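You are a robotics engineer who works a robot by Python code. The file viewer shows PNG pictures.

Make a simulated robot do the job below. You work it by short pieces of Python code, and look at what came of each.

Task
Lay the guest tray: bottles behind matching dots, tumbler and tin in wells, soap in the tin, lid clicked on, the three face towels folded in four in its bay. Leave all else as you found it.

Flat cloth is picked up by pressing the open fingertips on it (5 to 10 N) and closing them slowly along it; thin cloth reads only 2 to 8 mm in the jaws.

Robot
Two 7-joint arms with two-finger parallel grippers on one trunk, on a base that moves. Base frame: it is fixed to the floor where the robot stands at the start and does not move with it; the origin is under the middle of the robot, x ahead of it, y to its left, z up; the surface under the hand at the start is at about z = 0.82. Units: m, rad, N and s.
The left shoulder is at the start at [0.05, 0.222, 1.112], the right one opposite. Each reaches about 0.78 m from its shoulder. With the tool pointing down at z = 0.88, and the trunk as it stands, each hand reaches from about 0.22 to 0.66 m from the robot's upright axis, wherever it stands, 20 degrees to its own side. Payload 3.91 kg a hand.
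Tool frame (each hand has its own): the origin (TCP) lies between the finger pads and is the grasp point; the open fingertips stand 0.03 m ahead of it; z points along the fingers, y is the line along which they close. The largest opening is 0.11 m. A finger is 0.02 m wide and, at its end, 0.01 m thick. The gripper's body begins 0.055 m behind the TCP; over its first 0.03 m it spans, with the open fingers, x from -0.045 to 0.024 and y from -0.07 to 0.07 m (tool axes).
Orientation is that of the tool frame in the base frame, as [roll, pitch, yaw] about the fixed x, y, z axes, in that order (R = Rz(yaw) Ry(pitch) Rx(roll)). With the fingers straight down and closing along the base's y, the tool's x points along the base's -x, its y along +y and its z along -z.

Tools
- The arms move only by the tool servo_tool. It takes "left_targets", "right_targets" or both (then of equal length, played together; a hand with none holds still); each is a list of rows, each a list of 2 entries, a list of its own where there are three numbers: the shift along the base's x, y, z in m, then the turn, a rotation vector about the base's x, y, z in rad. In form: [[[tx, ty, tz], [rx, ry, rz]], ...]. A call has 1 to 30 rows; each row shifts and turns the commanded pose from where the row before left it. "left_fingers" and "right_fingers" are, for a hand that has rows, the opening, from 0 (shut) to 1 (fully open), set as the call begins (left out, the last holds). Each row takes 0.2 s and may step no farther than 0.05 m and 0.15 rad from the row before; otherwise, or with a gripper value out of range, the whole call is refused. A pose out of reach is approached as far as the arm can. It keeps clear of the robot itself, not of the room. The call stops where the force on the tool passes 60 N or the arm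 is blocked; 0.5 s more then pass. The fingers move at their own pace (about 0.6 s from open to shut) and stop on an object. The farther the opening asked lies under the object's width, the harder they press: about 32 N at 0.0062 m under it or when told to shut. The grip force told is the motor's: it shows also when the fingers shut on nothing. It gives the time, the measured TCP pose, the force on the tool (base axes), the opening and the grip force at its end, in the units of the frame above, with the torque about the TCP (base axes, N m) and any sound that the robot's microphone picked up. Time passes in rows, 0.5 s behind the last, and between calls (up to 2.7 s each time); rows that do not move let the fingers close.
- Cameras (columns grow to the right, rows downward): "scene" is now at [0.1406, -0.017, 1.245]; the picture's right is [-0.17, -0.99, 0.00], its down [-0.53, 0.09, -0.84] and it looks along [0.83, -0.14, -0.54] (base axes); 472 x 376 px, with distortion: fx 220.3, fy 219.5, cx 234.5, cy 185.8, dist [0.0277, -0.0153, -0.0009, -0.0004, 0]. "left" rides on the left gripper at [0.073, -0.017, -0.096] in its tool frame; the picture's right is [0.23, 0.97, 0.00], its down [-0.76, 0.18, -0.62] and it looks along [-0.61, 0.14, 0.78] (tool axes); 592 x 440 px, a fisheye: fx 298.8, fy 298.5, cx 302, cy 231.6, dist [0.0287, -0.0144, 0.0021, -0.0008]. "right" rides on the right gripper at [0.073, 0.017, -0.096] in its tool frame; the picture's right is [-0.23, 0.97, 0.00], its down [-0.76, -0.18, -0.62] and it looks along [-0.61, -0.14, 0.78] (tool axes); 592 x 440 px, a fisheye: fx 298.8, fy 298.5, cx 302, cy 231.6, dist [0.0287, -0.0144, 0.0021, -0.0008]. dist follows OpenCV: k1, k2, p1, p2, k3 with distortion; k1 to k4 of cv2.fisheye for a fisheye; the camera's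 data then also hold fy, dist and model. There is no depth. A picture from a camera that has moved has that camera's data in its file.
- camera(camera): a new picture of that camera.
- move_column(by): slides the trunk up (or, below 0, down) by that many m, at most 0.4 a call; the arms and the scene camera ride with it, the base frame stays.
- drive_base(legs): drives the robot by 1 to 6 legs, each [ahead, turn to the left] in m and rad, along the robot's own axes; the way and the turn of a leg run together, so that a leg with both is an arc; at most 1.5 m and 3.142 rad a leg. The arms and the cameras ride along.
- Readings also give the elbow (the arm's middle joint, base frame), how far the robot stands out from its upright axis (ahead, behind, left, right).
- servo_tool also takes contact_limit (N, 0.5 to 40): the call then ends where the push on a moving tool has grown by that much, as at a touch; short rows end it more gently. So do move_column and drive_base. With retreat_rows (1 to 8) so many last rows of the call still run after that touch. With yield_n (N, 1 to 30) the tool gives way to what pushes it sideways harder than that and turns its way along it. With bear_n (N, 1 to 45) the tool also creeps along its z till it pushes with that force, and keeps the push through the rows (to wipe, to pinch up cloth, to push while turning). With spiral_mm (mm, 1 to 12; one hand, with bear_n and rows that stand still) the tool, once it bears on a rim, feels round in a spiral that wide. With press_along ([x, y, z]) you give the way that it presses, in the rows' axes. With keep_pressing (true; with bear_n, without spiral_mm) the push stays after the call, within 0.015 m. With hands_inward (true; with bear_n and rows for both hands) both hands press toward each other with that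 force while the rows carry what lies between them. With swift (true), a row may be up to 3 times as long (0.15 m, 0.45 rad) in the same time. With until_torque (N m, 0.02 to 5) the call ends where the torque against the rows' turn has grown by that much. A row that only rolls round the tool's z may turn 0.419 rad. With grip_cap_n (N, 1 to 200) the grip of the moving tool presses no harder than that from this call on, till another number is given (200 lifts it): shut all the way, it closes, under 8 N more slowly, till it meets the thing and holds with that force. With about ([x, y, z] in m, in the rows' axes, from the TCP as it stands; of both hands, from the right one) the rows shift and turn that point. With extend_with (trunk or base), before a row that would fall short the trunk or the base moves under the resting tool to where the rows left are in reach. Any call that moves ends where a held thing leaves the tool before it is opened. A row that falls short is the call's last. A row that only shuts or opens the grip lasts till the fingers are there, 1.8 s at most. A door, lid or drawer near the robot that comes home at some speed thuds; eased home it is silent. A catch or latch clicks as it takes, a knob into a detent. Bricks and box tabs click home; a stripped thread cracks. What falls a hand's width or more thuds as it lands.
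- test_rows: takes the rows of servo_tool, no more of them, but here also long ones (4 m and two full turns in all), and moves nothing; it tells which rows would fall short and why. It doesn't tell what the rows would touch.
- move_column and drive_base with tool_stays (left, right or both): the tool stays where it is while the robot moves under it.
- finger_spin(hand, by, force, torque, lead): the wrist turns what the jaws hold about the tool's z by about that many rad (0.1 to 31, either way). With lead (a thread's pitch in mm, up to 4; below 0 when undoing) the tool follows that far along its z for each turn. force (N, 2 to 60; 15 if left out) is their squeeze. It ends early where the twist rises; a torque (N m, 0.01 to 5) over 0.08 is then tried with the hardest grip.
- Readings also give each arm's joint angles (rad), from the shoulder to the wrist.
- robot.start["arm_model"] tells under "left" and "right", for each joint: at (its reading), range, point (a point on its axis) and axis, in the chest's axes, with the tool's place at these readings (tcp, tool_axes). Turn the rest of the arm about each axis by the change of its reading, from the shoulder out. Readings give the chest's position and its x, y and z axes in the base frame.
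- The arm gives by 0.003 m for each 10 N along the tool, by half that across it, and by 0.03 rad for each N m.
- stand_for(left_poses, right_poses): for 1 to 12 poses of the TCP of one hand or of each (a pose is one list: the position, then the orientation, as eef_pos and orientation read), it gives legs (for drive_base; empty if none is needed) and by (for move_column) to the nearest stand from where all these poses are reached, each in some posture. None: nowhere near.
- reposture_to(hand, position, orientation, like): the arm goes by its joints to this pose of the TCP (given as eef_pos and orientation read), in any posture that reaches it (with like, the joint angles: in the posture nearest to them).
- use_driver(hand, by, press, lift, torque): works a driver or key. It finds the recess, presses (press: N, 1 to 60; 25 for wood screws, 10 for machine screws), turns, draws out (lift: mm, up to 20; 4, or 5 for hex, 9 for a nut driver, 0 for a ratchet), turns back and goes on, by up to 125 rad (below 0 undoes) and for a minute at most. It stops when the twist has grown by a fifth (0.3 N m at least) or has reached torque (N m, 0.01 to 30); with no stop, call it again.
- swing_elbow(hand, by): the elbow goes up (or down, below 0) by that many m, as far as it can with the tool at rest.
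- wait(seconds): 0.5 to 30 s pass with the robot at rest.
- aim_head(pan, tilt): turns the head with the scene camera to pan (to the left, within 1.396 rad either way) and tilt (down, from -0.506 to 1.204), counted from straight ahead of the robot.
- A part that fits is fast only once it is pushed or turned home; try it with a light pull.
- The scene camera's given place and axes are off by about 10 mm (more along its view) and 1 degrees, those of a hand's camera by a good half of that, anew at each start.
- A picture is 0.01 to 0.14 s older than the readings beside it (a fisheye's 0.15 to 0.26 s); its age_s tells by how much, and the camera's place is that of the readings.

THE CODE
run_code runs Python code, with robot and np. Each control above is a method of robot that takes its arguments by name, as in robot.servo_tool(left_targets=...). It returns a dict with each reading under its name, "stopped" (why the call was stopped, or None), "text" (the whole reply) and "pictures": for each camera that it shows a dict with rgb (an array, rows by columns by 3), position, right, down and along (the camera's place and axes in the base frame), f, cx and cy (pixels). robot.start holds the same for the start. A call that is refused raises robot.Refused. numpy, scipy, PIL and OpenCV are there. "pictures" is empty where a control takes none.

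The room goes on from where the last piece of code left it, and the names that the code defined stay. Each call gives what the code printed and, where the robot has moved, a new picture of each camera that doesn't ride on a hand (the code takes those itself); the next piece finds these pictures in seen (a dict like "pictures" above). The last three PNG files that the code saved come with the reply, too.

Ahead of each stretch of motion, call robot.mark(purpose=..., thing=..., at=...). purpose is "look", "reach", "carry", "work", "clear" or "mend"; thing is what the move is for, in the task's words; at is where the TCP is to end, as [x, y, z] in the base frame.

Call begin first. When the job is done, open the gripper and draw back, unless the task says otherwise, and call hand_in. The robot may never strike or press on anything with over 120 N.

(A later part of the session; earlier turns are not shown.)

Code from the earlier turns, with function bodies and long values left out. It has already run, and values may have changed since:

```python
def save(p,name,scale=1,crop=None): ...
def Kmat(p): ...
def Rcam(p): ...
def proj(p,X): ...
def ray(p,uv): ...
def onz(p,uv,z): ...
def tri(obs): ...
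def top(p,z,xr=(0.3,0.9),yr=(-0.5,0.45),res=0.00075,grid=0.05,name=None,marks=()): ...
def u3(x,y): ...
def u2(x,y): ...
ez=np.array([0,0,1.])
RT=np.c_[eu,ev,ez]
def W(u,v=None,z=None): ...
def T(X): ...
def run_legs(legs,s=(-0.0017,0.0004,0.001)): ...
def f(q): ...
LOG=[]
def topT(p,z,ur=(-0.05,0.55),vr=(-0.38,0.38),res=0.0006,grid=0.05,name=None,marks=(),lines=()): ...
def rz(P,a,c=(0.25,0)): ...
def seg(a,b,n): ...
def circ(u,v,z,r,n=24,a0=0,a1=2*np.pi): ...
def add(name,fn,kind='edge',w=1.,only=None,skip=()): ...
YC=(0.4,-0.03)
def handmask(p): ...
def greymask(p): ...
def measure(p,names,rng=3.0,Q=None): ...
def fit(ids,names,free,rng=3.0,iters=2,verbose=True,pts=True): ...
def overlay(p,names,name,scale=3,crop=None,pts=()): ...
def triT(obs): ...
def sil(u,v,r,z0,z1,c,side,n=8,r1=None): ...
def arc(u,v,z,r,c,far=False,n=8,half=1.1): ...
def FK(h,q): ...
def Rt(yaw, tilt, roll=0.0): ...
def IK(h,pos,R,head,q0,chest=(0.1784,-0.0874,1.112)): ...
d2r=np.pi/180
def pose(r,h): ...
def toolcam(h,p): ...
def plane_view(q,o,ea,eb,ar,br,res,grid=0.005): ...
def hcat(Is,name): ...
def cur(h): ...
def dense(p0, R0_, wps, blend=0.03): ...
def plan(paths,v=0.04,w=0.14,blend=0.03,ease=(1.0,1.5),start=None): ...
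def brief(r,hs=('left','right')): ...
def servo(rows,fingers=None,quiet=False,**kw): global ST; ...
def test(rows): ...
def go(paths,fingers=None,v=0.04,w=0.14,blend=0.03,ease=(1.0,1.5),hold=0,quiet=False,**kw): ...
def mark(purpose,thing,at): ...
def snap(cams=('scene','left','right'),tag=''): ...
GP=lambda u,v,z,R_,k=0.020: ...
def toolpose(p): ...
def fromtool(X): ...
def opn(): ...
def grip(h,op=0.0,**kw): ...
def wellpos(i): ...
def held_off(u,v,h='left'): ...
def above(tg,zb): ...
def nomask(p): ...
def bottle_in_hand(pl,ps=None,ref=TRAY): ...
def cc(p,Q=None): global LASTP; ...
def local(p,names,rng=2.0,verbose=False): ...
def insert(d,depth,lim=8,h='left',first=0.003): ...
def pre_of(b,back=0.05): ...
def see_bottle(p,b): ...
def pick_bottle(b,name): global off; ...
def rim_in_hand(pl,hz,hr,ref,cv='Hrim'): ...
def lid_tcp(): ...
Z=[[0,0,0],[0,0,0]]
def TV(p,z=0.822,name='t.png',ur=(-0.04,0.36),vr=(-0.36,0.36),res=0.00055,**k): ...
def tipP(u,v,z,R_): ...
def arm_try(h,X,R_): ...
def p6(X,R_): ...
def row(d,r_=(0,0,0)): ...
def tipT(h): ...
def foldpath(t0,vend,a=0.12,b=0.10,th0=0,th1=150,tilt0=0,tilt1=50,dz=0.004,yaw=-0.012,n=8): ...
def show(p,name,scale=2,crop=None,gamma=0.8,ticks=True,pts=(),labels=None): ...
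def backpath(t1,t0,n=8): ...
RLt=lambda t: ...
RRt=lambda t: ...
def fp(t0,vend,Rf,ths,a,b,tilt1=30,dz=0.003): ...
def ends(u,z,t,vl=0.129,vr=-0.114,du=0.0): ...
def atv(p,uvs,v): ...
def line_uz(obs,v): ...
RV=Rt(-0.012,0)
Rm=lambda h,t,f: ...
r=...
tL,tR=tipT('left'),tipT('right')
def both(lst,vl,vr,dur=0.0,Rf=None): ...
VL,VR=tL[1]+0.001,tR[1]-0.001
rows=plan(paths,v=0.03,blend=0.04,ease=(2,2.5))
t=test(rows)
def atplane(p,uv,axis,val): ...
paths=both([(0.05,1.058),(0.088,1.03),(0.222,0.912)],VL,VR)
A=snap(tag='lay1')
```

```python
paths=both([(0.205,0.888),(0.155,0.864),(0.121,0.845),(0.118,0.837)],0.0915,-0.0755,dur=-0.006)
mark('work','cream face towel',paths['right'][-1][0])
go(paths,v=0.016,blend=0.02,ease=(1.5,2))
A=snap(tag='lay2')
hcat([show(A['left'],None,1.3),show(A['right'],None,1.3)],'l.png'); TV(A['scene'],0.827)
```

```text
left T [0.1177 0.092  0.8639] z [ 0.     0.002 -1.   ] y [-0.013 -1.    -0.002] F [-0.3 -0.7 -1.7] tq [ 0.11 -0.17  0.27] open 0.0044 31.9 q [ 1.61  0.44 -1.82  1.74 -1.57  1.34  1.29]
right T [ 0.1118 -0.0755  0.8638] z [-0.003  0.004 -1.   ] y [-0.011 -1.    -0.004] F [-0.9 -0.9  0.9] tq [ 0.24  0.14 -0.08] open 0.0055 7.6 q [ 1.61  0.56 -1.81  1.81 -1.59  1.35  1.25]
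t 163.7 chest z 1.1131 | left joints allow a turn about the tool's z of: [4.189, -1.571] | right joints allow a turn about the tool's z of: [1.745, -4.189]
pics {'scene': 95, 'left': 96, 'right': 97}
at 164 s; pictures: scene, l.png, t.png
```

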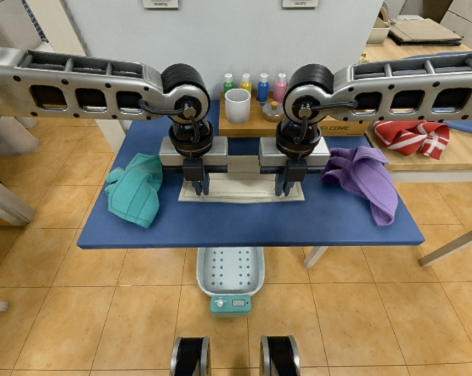

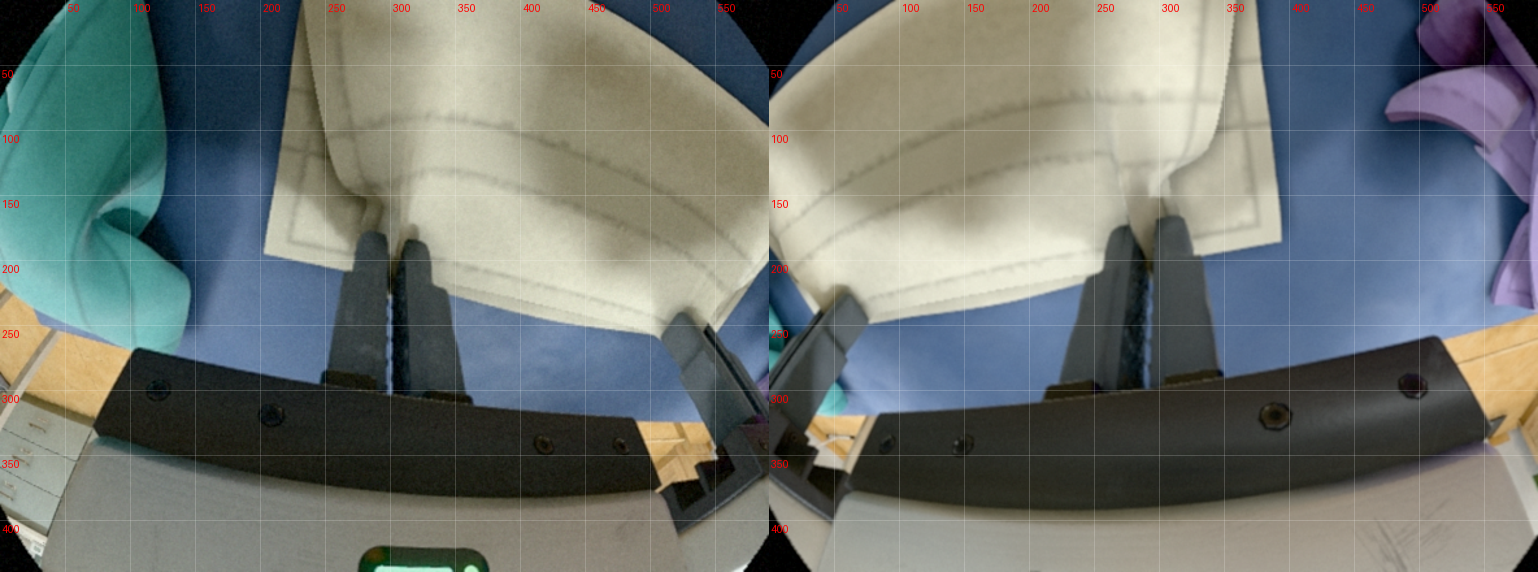

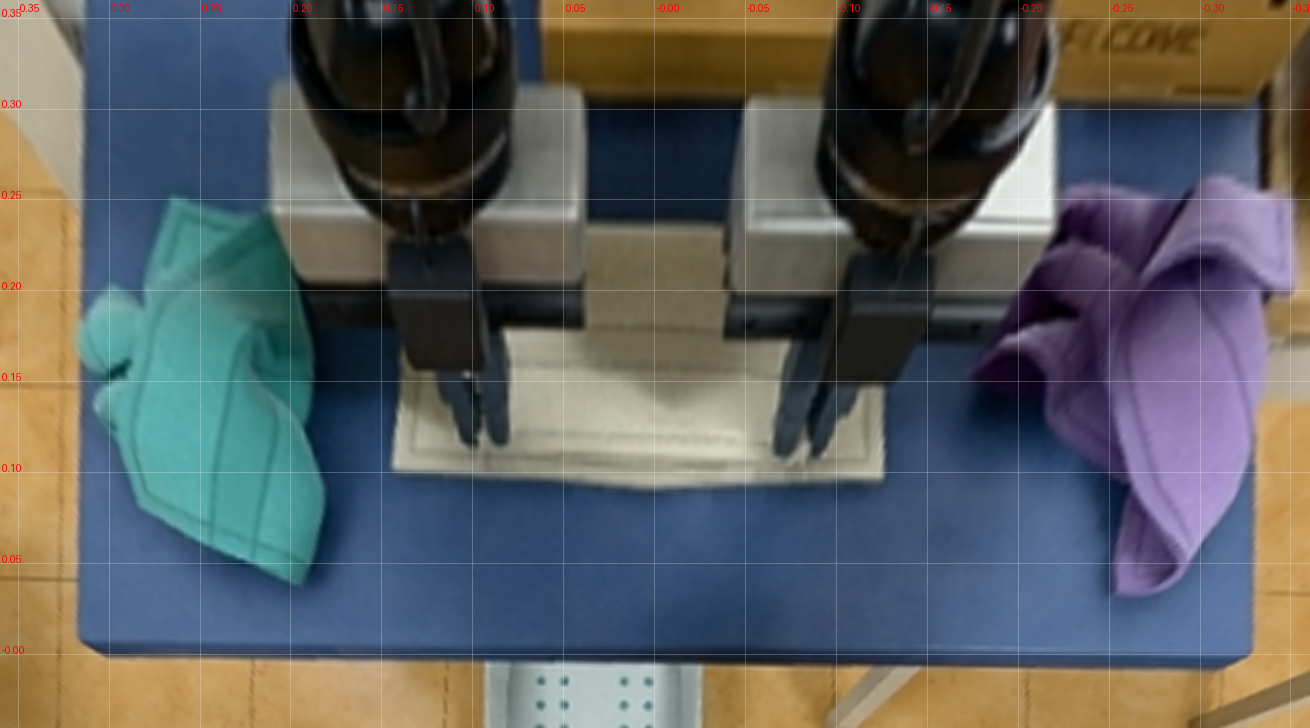

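```python
servo({'left':[row((-0.0015,0,-0.002))]*2+[Z],'right':[row((-0.0015,0,-0.002))]*2+[Z]},bear_n=4)
r=servo({'left':[row((0,0.006,0))]*3+[Z],'right':[row((0,-0.006,0))]*3+[Z]},fingers={'left':0.046,'right':0.046},bear_n=4)
tl,tr=tipT('left'),tipT('right')
paths={'left':[(tipP(tl[0],tl[1],0.87,RV),RV,0.015),(tipP(0.16,0.21,0.96,RV),RV)],'right':[(tipP(tr[0],tr[1],0.87,RV),RV,0.015),(tipP(0.165,-0.02,0.93,RV),RV)]}
mark('clear','cream face towel',paths['right'][-1][0])
go(paths,v=0.03)
A=snap(tag='half')
hcat([show(A['left'],None,1.3),show(A['right'],None,1.3)],'l.png'); TV(A['scene'],0.829)
```

```text
left T [0.1157 0.0918 0.857 ] z [ 0.004 -0.    -1.   ] y [-0.015 -1.     0.   ] F [ 0.3 -0.1  6.3] tq [ 0.14 -0.02  0.07] open 0.0044 32.2 q [ 1.6   0.44 -1.83  1.74 -1.59  1.33  1.3 ]
right T [ 0.1095 -0.0753  0.8578] z [-0.002  0.004 -1.   ] y [-0.011 -1.    -0.004] F [-1.   0.4  3.1] tq [ 0.08 -0.05 -0.03] open 0.0055 7.3 q [ 1.59  0.56 -1.82  1.81 -1.61  1.34  1.26]
t 164.7 chest z 1.1133 | left joints allow a turn about the tool's z of: [4.189, -1.571] | right joints allow a turn about the tool's z of: [1.745, -4.189]
left T [0.1143 0.1083 0.857 ] z [ 0.009 -0.009 -1.   ] y [-0.017 -1.     0.009] F [ 0.4 -3.4  2.2] tq [ 0.04 -0.08  0.04] open 0.0463 1.2 q [ 1.6   0.49 -1.83  1.78 -1.6   1.32  1.28]
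right T [ 0.1085 -0.0932  0.8572] z [-0.002  0.007 -1.   ] y [-0.011 -1.    -0.007] F [-1.   1.9  2.3] tq [ 0.19  0.11 -0.18] open 0.0455 0.7 q [ 1.6   0.61 -1.82  1.84 -1.61  1.33  1.23]
t 165.8 chest z 1.1131 | left joints allow a turn about the tool's z of: [4.189, -1.745] | right joints allow a turn about the tool's z of: [1.745, -4.189]
left T [0.1608 0.2118 0.9855] z [-0.009  0.006 -1.   ] y [-0.01  -1.    -0.006] F [ 0.3 -1.3 -1.5] tq [ 0.11 -0.09  0.19] open 0.0458 0.1 q [ 1.81  0.73 -1.7   1.67 -1.39  1.6   0.94]
right T [ 0.166  -0.0199  0.9555] z [-0.002 -0.004 -1.   ] y [-0.013 -1.     0.004] F [-2.7 -0.8 -0.1] tq [ 0.24 -0.08 -0.09] open 0.0455 0.0 q [ 1.72  0.32 -1.68  1.48 -1.42  1.53  1.14]
t 167.9 chest z 1.1131 | left joints allow a turn about the tool's z of: [3.84, -2.094] | right joints allow a turn about the tool's z of: [1.92, -4.014]
pics {'scene': 98, 'left': 99, 'right': 100}
at 168 s; pictures: scene, l.png, t.png
```

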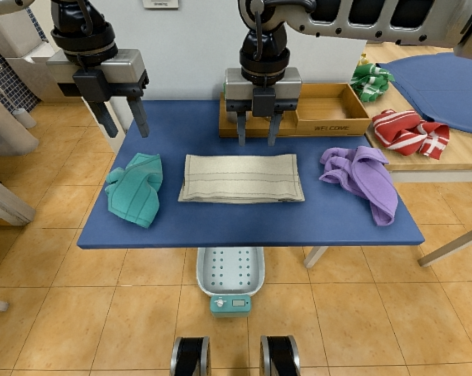

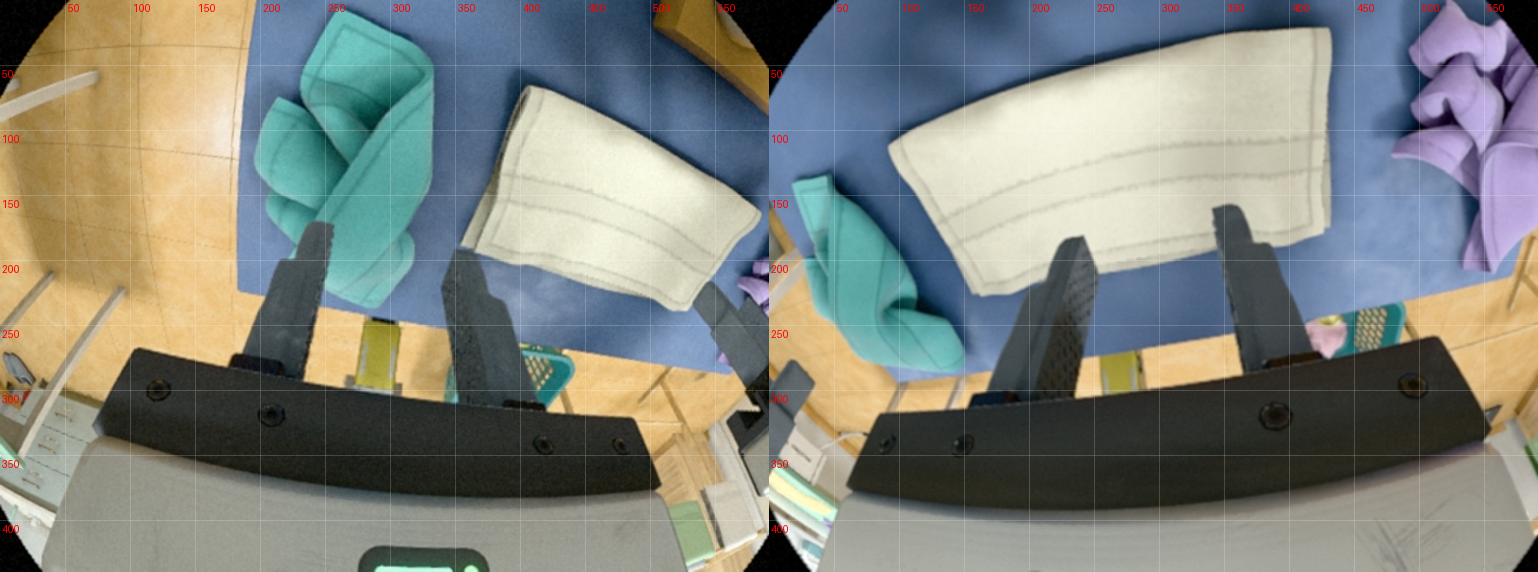

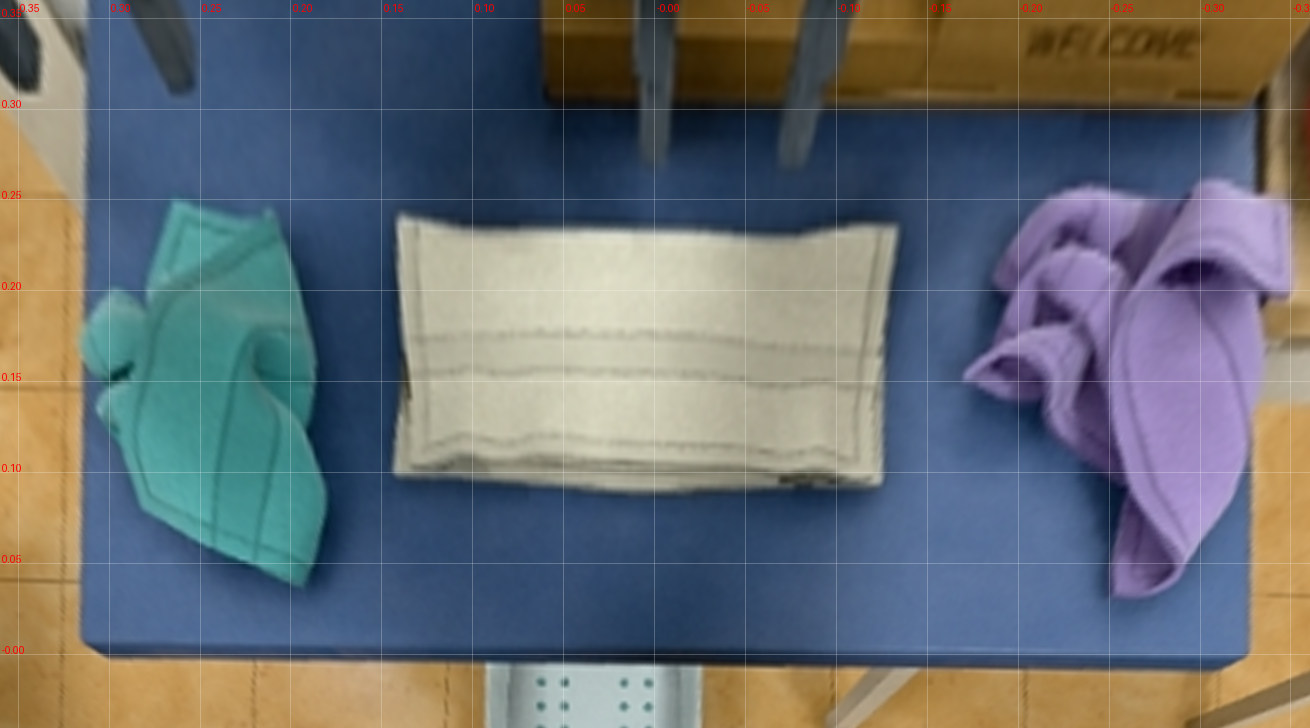

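```python
g=tipP(0.158,0.008,0.836,RV)
mark('reach','cream face towel',g)
go({'right':[(g+0.04*ez,RV,0.02),(g,RV)]},fingers={'right':0.066},v=0.025,ease=(1,2),quiet=True)
servo({'right':[Z]*3},bear_n=9)
mark('work','cream face towel',g)
r=servo({'right':[Z]*8},fingers={'right':0},bear_n=9,grip_cap_n=32)
A=snap(tag='mid')
hcat([show(A['left'],None,2.6,crop=(330,20,592,280)),show(A['right'],None,1.6,crop=(50,0,550,330))],'l.png'); show(A['scene'],'s.png',8,crop=(160,130,330,230))
```

```text
right T [0.1572 0.0079 0.856 ] z [ 0.007  0.002 -1.   ] y [-0.011 -1.    -0.002] F [-2.2 -1.1 10.8] tq [-0.2   0.19  0.02] open 0.0663 0.0 q [ 1.55  0.24 -1.77  1.44 -1.57  1.36  1.2 ]
t 170.3 chest z 1.1134 | right joints allow a turn about the tool's z of: [1.745, -4.189]
right T [0.1576 0.0093 0.8568] z [ 0.009  0.004 -1.   ] y [-0.01  -1.    -0.004] F [0.1 1.5 9.5] tq [ 0.02  0.05 -0.07] open 0.0094 32.0 q [ 1.56  0.24 -1.77  1.44 -1.57  1.36  1.2 ]
t 173.5 chest z 1.1131 | right joints allow a turn about the tool's z of: [1.745, -4.189]
pics {'scene': 101, 'left': 102, 'right': 103}
at 174 s; pictures: scene, l.png, s.png
```

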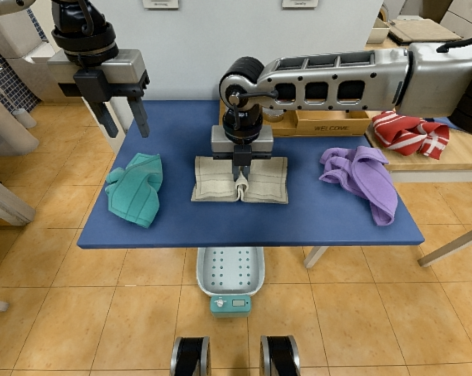

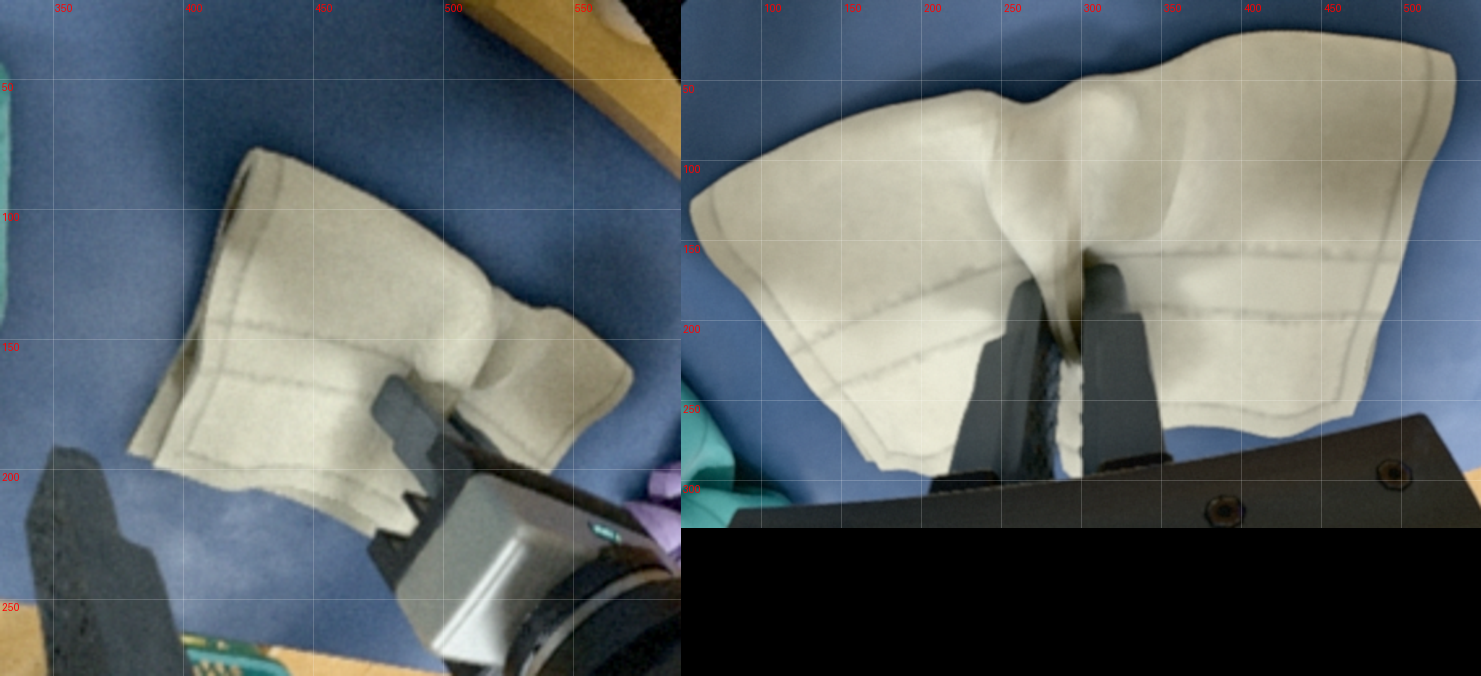

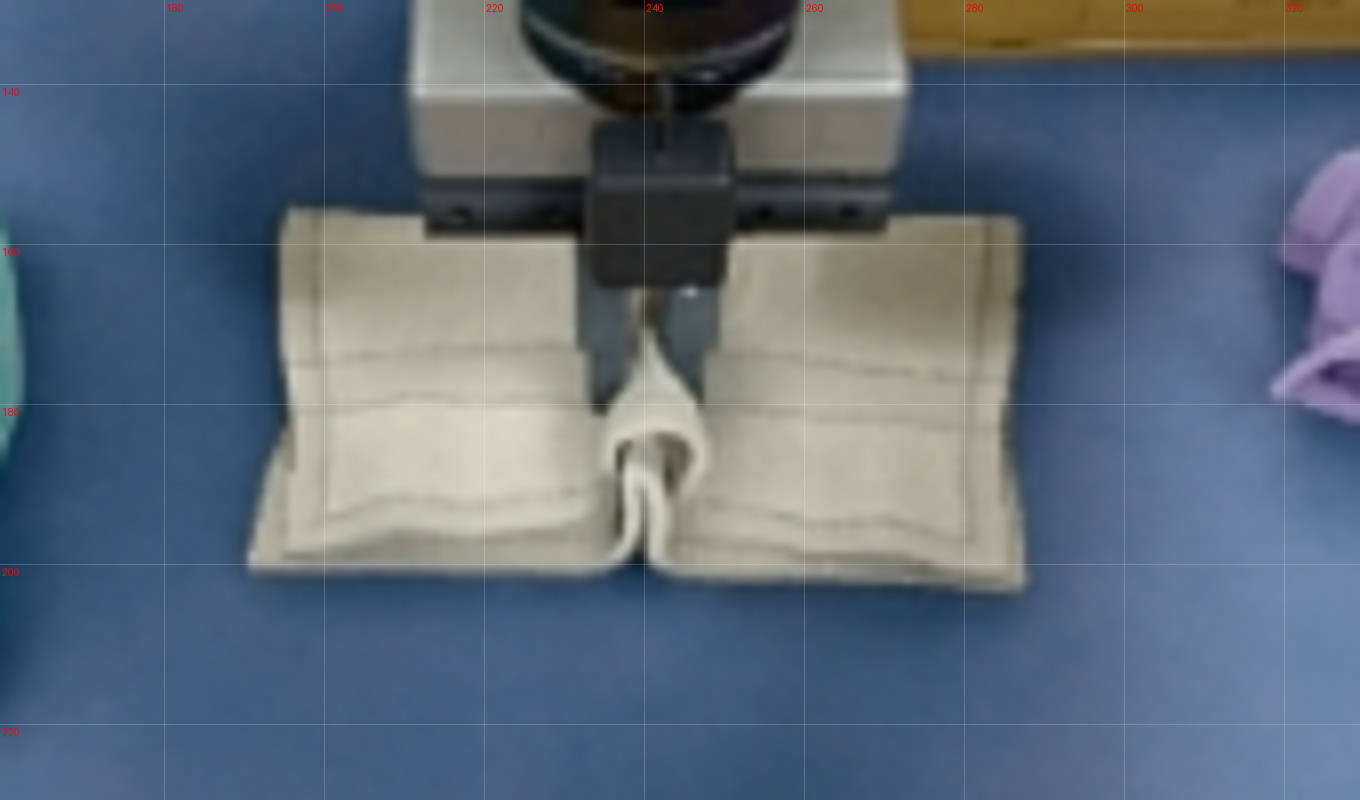

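```python
t0=tipT('right')
RB=lambda t,f=1: Rt(-0.012,t*d2r,-f*np.pi/2)
paths={'right':[(tipP(t0[0],t0[1],0.94,RV),RV,0.03),(tipP(0.20,-0.06,1.01,RB(8,0.45)),RB(8,0.45),0.04),(tipP(0.29,-0.20,1.015,RB(30)),RB(30))]}
rows=plan(paths,v=0.025,w=0.12,ease=(2,2.5)); t=test(rows); assert 'every row' in t['text']
mark('carry','cream face towel',tipP(0.36,-0.24,0.85,RB(27)))
servo(rows)
A=snap(tag='hang4')
hcat([show(A['left'],None,1.3),show(A['right'],None,1.3)],'l.png'); show(A['scene'],'s.png',6,crop=(230,10,430,170))
```

```text
test 21 rows: every row is in reach
right T [ 0.2761 -0.2011  1.0335] z [ 0.502 -0.014 -0.865] y [ 0.865 -0.014  0.502] F [ 0.5 -2.5  0.7] tq [ 0.42  0.4  -0.02] open 0.0091 31.4 q [ 1.8   0.76 -1.63  1.54 -1.79  1.31 -0.75]
t 178.2 chest z 1.1131 | right joints allow a turn about the tool's z of: [3.84, -2.269]
pics {'scene': 104, 'left': 105, 'right': 106}
at 178 s; pictures: scene, l.png, s.png
```

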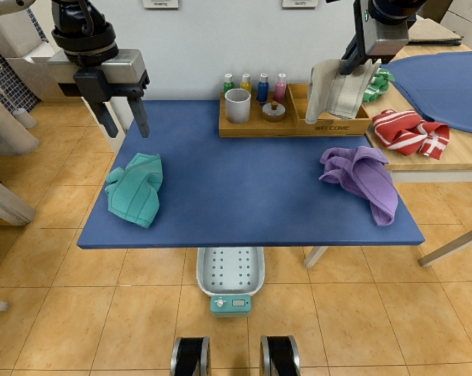

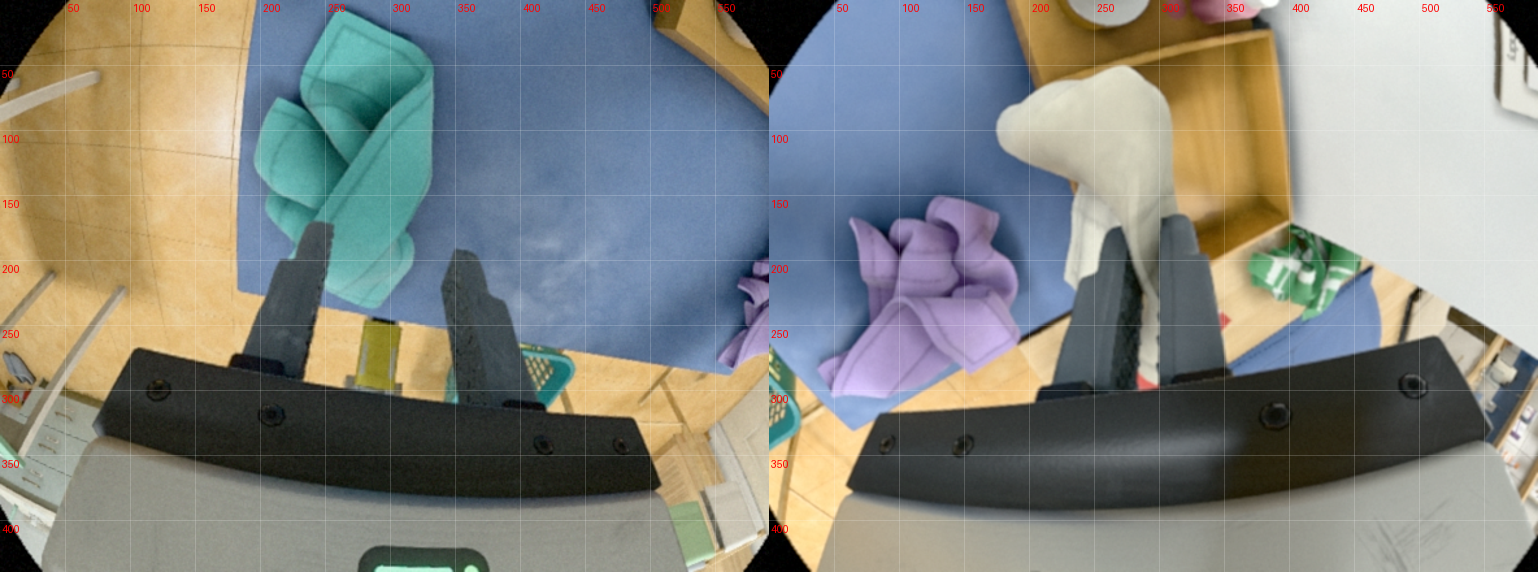

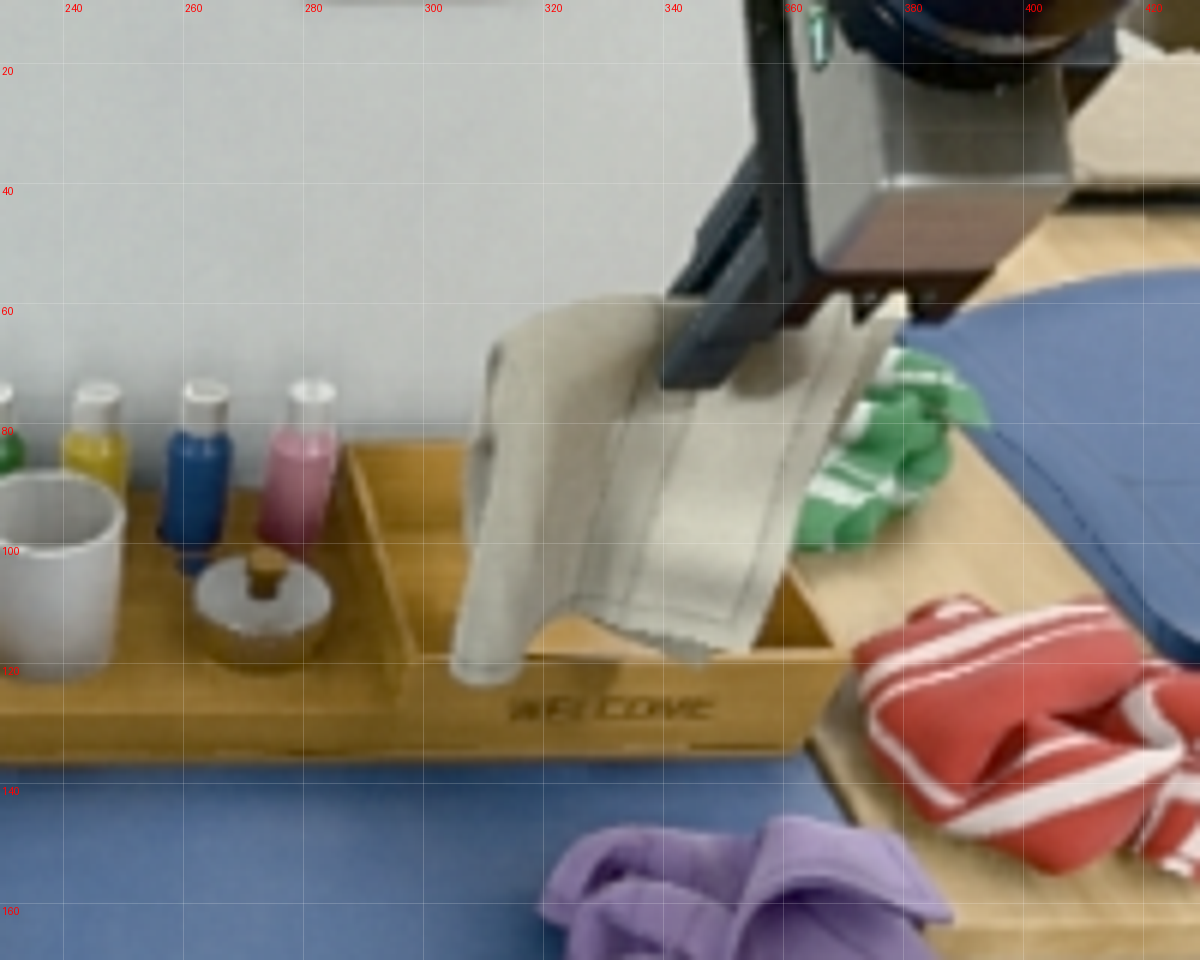

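```python
s_,l_,r_=A['scene']['id'],A['left']['id'],A['right']['id']
print('tip',tipT('right'))
print('near tube end',triT([(s_,(310,123.5)),(r_,(175,100))]))
print('near free corner',triT([(s_,(354,117.5)),(r_,(228,213))]))
print('near free corner2',triT([(s_,(347,119.5)),(r_,(228,213))]))
print('fold top L',triT([(s_,(312,67)),(r_,(275,52))]))
show(A['right'],'r.png',4,crop=(150,20,420,300))
# bay
add('bayF',lambda Q,c:rz(seg((Q['byu'],-0.16,Q['zb']),(Q['byu'],-0.32,Q['zb']),14),Q['yth'],YC),kind='lum')
TV(LOG[33],0.87,'t.png',ur=(0.28,0.53),vr=(-0.36,-0.1),res=0.0004,grid=0.02)
TV(LOG[27],0.87,'t2.png',ur=(0.28,0.53),vr=(-0.36,-0.1),res=0.0004,grid=0.02)
```

```text
tip [ 0.2894 -0.2015  1.0106]
near tube end (array([ 0.2633, -0.1558,  0.8988]), [[-0.6, -0.1], [0.1, 1.8]])
near free corner (array([ 0.2643, -0.2537,  0.9116]), [[-0.4, 0.1], [0.3, 1.0]])
near free corner2 (array([ 0.2657, -0.2477,  0.9079]), [[3.0, -0.8], [-2.1, -7.3]])
fold top L (array([ 0.2996, -0.1393,  1.0092]), [[-0.1, -0.0], [-0.1, 0.5]])
at 178 s; pictures: r.png, t.png, t2.png
```

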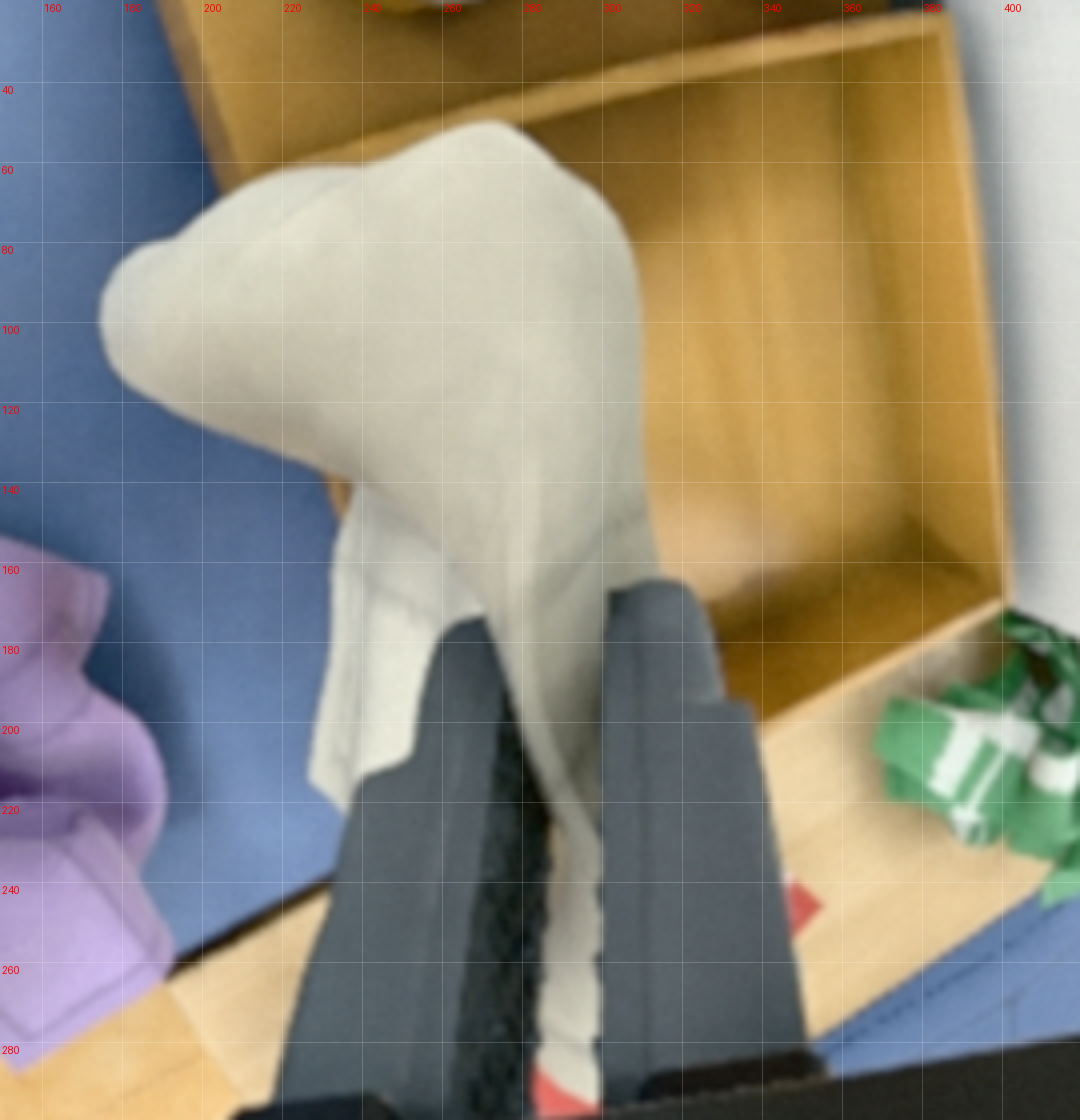

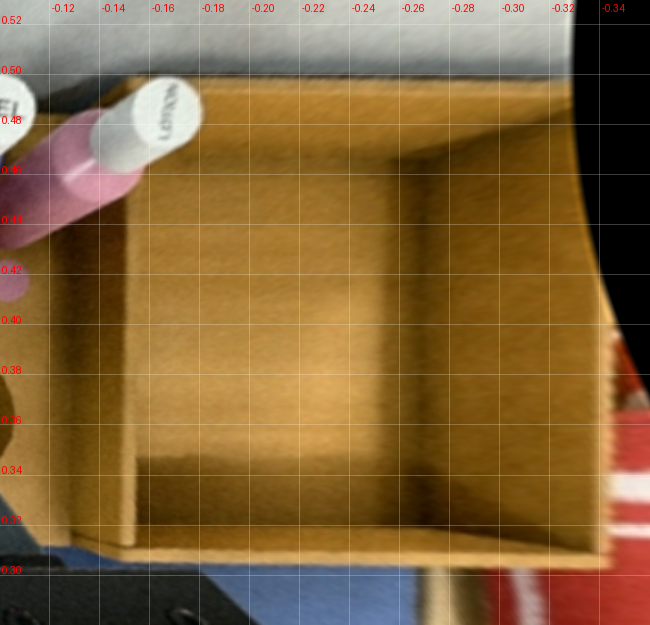

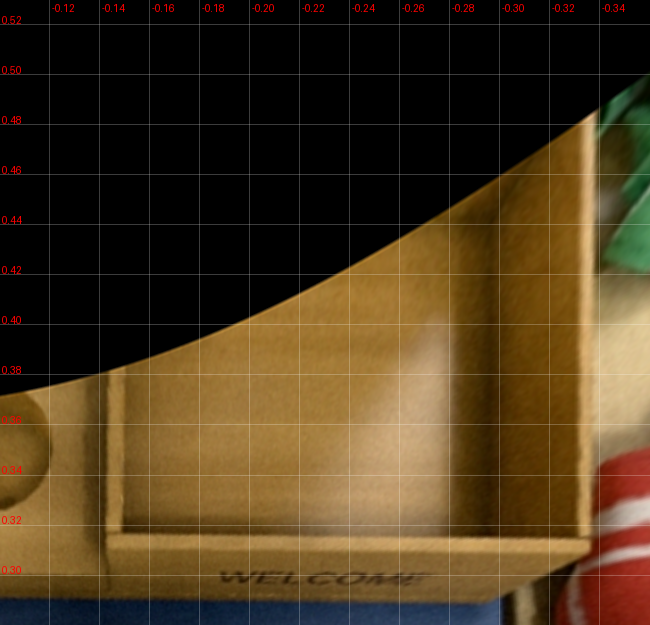

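```python
paths={'right':[(tipP(0.38,-0.24,1.012,RB(48)),RB(48),0.04),(tipP(0.445,-0.246,0.995,RB(62)),RB(62))]}
rows=plan(paths,v=0.02,w=0.08,ease=(2,2.5)); t=test(rows); assert 'every row' in t['text']
servo(rows)
A=snap(('scene','right'),tag='overbay')
hcat([show(A['scene'],None,6,crop=(270,20,390,150)),show(A['right'],None,2.6,crop=(130,0,430,300))],'l.png'); print(tipT('right'))
```

```text
test 11 rows: every row is in reach
right T [ 0.4219 -0.2463  1.0073] z [ 0.884 -0.01  -0.468] y [ 0.468 -0.003  0.884] F [ 0.7 -1.1  0.6] tq [0.21 0.64 0.11] open 0.0088 31.4 q [ 1.58  0.64 -1.65  1.13 -2.31  0.63 -0.66]
t 181.2 chest z 1.113 | right joints allow a turn about the tool's z of: [4.363, -2.967]
pics {'scene': 107, 'right': 108}
[ 0.4453 -0.2465  0.9949]
at 181 s; pictures: scene, l.png
```

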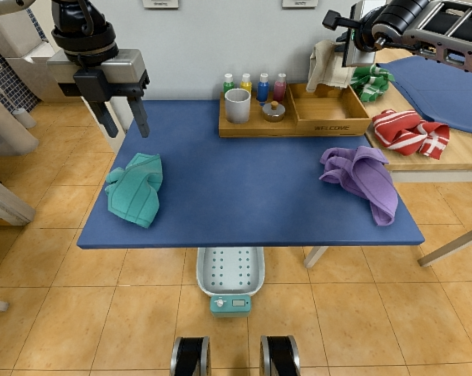

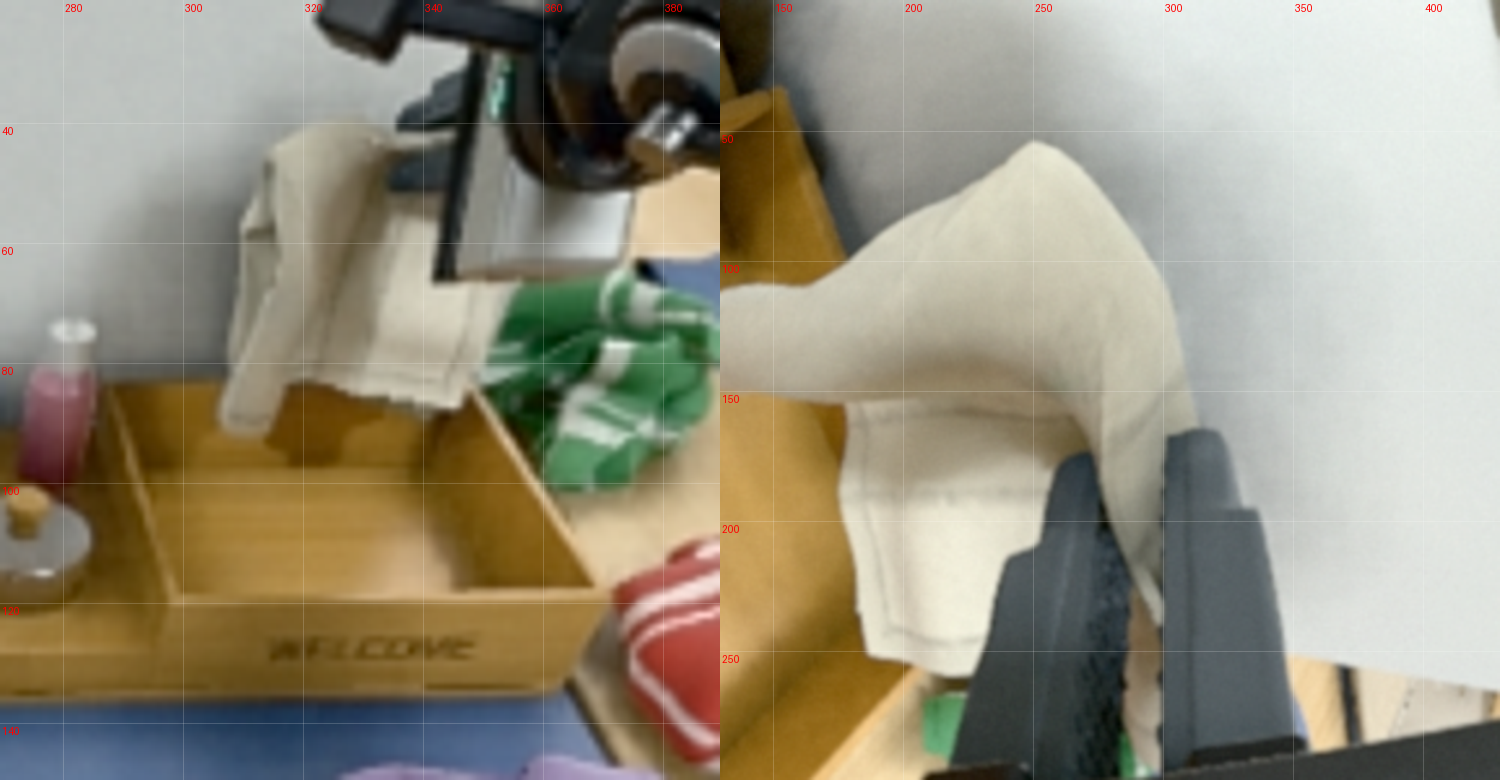

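```python
s_,r_=A['scene']['id'],A['right']['id']
show(A['right'],'r.png',3,crop=(40,0,380,300))
print('near free corner',triT([(s_,(346,87.5)),(r_,(186,252))]))
for uv in [(100,130),(110,130),(120,130)]: print('tube',uv,triT([(s_,(310,92)),(r_,uv)]))
```

```text
near free corner (array([ 0.4279, -0.2971,  0.8951]), [[-0.1, 0.0], [0.2, 0.4]])
tube (100, 130) (array([ 0.4186, -0.1934,  0.8899]), [[-0.8, -0.2], [0.2, 3.8]])
tube (110, 130) (array([ 0.4266, -0.1969,  0.8853]), [[-0.7, -0.2], [0.2, 3.0]])
tube (120, 130) (array([ 0.4353, -0.2007,  0.8803]), [[-0.5, -0.1], [0.1, 2.3]])
at 181 s; pictures: r.png
```

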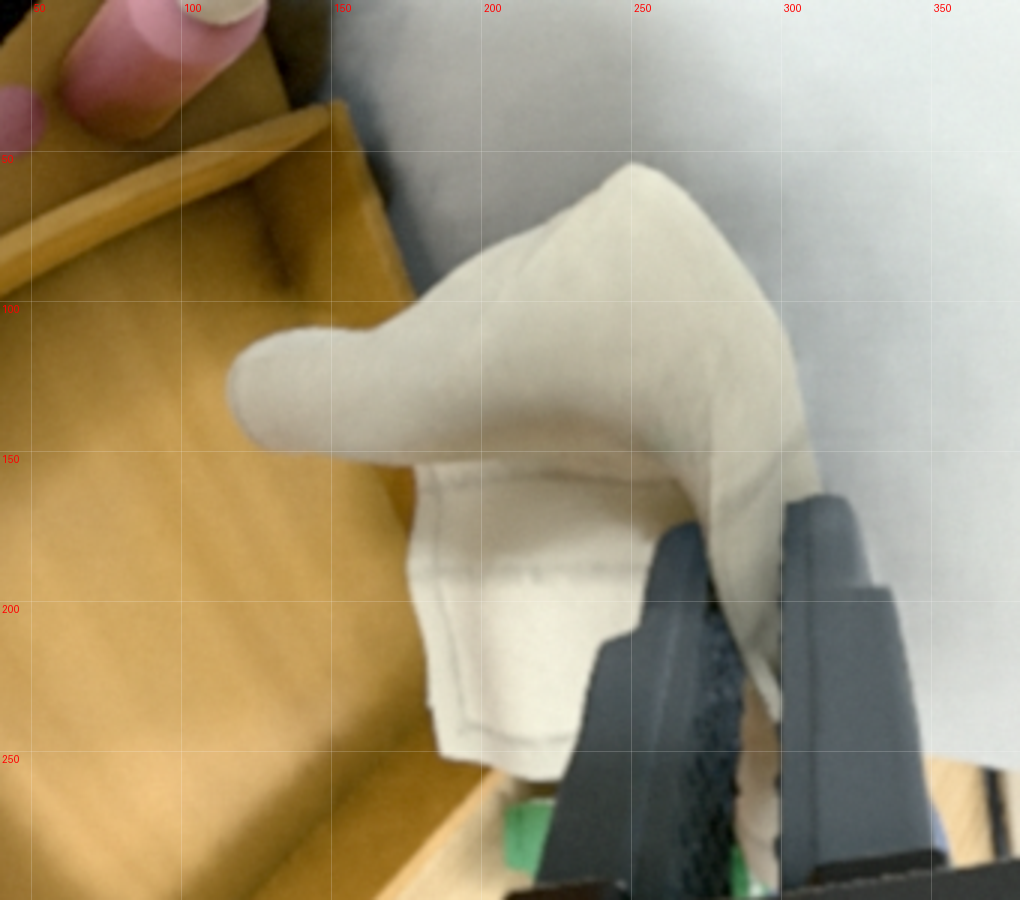

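```python
VB=-0.243
paths={'right':[(tipP(0.447,VB,0.957,RB(62)),RB(62),0.008),(tipP(0.473,VB,0.951,RB(62)),RB(62),0.008),(tipP(0.470,VB,0.936,RB(61)),RB(61))]}
rows=plan(paths,v=0.012,w=0.08,ease=(1.5,1.5)); t=test(rows); assert 'every row' in t['text']
servo(rows)
A=snap(('scene','right'),tag='touchbay')
hcat([show(A['scene'],None,6,crop=(270,20,390,150)),show(A['right'],None,2.6,crop=(90,0,390,300))],'l.png'); print(tipT('right'))
```

```text
test 8 rows: every row is in reach
right T [ 0.4468 -0.2428  0.9498] z [ 0.874 -0.01  -0.487] y [ 0.487 -0.003  0.874] F [ 1.3 -1.6  0.4] tq [0.26 0.69 0.16] open 0.0088 30.9 q [ 1.48  0.51 -1.66  0.88 -2.28  0.5  -0.72]
t 187.0 chest z 1.113 | right joints allow a turn about the tool's z of: [4.363, -2.967]
pics {'scene': 109, 'right': 110}
[ 0.4699 -0.2431  0.9369]
at 187 s; pictures: scene, l.png
```

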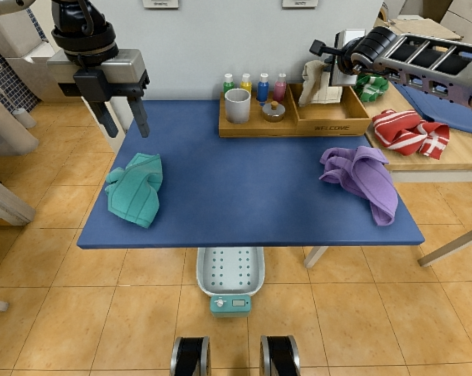

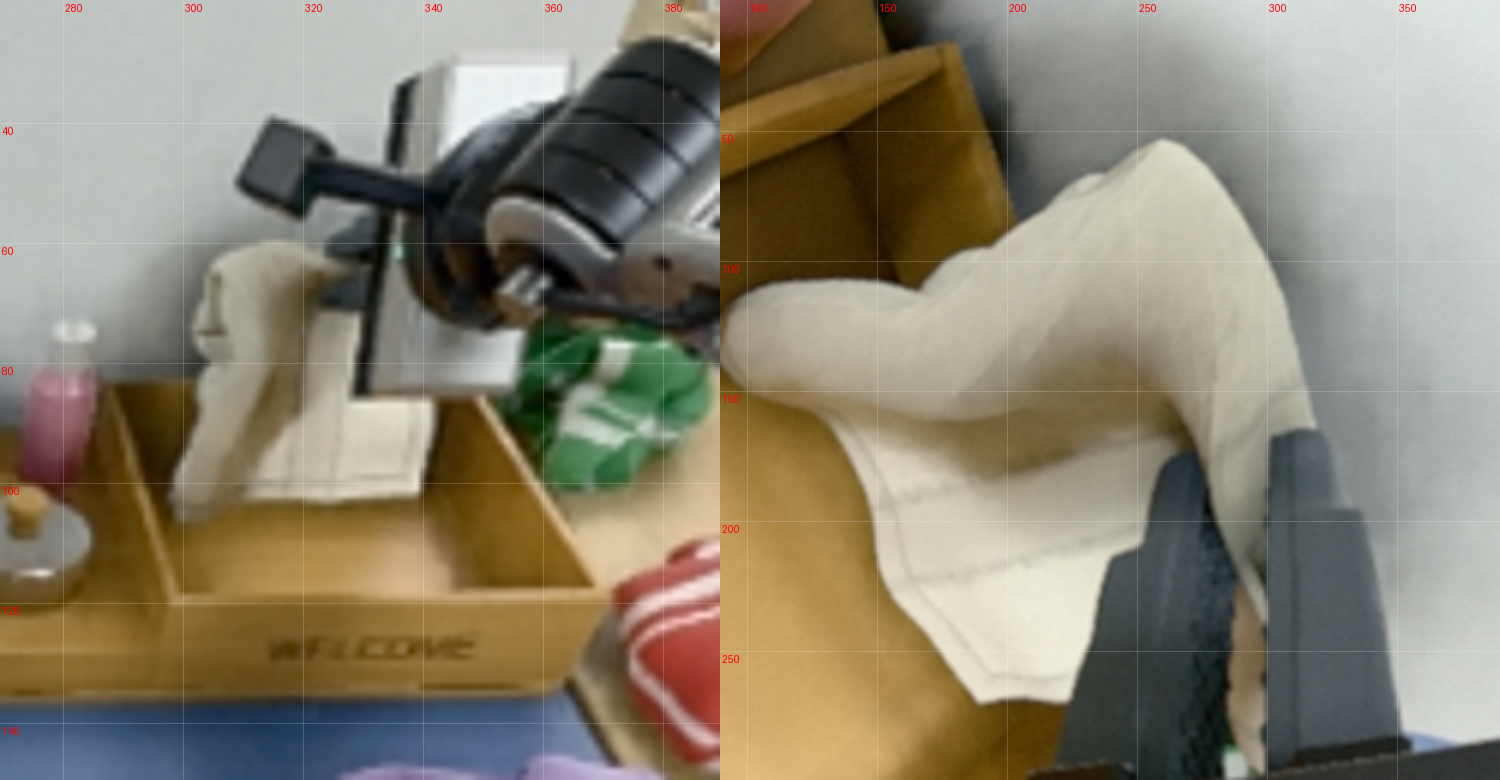

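```python
s_,r_=A['scene']['id'],A['right']['id']
print('near free corner',triT([(s_,(339.5,102)),(r_,(189,270))]))
print('tube',triT([(s_,(301,105.5)),(r_,(92,128))]))
print('edge mid',triT([(s_,(318,102.5)),(r_,(149,190))]))
```

```text
near free corner (array([ 0.4431, -0.3039,  0.8418]), [[-0.1, 0.0], [0.2, 0.2]])
tube (array([ 0.436 , -0.1854,  0.8375]), [[-0.4, -0.1], [0.2, 2.1]])
edge mid (array([ 0.4504, -0.2399,  0.8371]), [[-0.7, 0.1], [1.1, 2.9]])
at 187 s; pictures: none, as the robot has not moved
```

```python
way=[(0.462,0.927,59),(0.425,0.924,52),(0.388,0.905,41),(0.363,0.879,31),(0.355,0.858,25)]
paths={'right':[(tipP(u,VB,z,RB(t)),RB(t),0.02) for u,z,t in way]}
rows=plan(paths,v=0.014,w=0.07,ease=(1.5,1.5)); t=test(rows); assert 'every row' in t['text']
servo(rows)
A=snap(('scene','right'),tag='laybay')
hcat([show(A['scene'],None,6,crop=(270,20,390,150)),show(A['right'],None,2,crop=(130,0,560,390))],'l.png'); print(tipT('right'))
```

```text
test 12 rows: every row is in reach
right T [ 0.3433 -0.2423  0.8812] z [ 0.426 -0.005 -0.905] y [ 0.905 -0.016  0.426] F [-0.6 -0.7  2.4] tq [0.11 0.11 0.09] open 0.0086 30.1 q [ 1.52  0.59 -1.7   1.04 -1.75  1.03 -1.04]
t 190.5 chest z 1.1125 | right joints allow a turn about the tool's z of: [4.014, -1.92]
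pics {'scene': 111, 'right': 112}
[ 0.3546 -0.2425  0.8572]
at 190 s; pictures: scene, l.png
```

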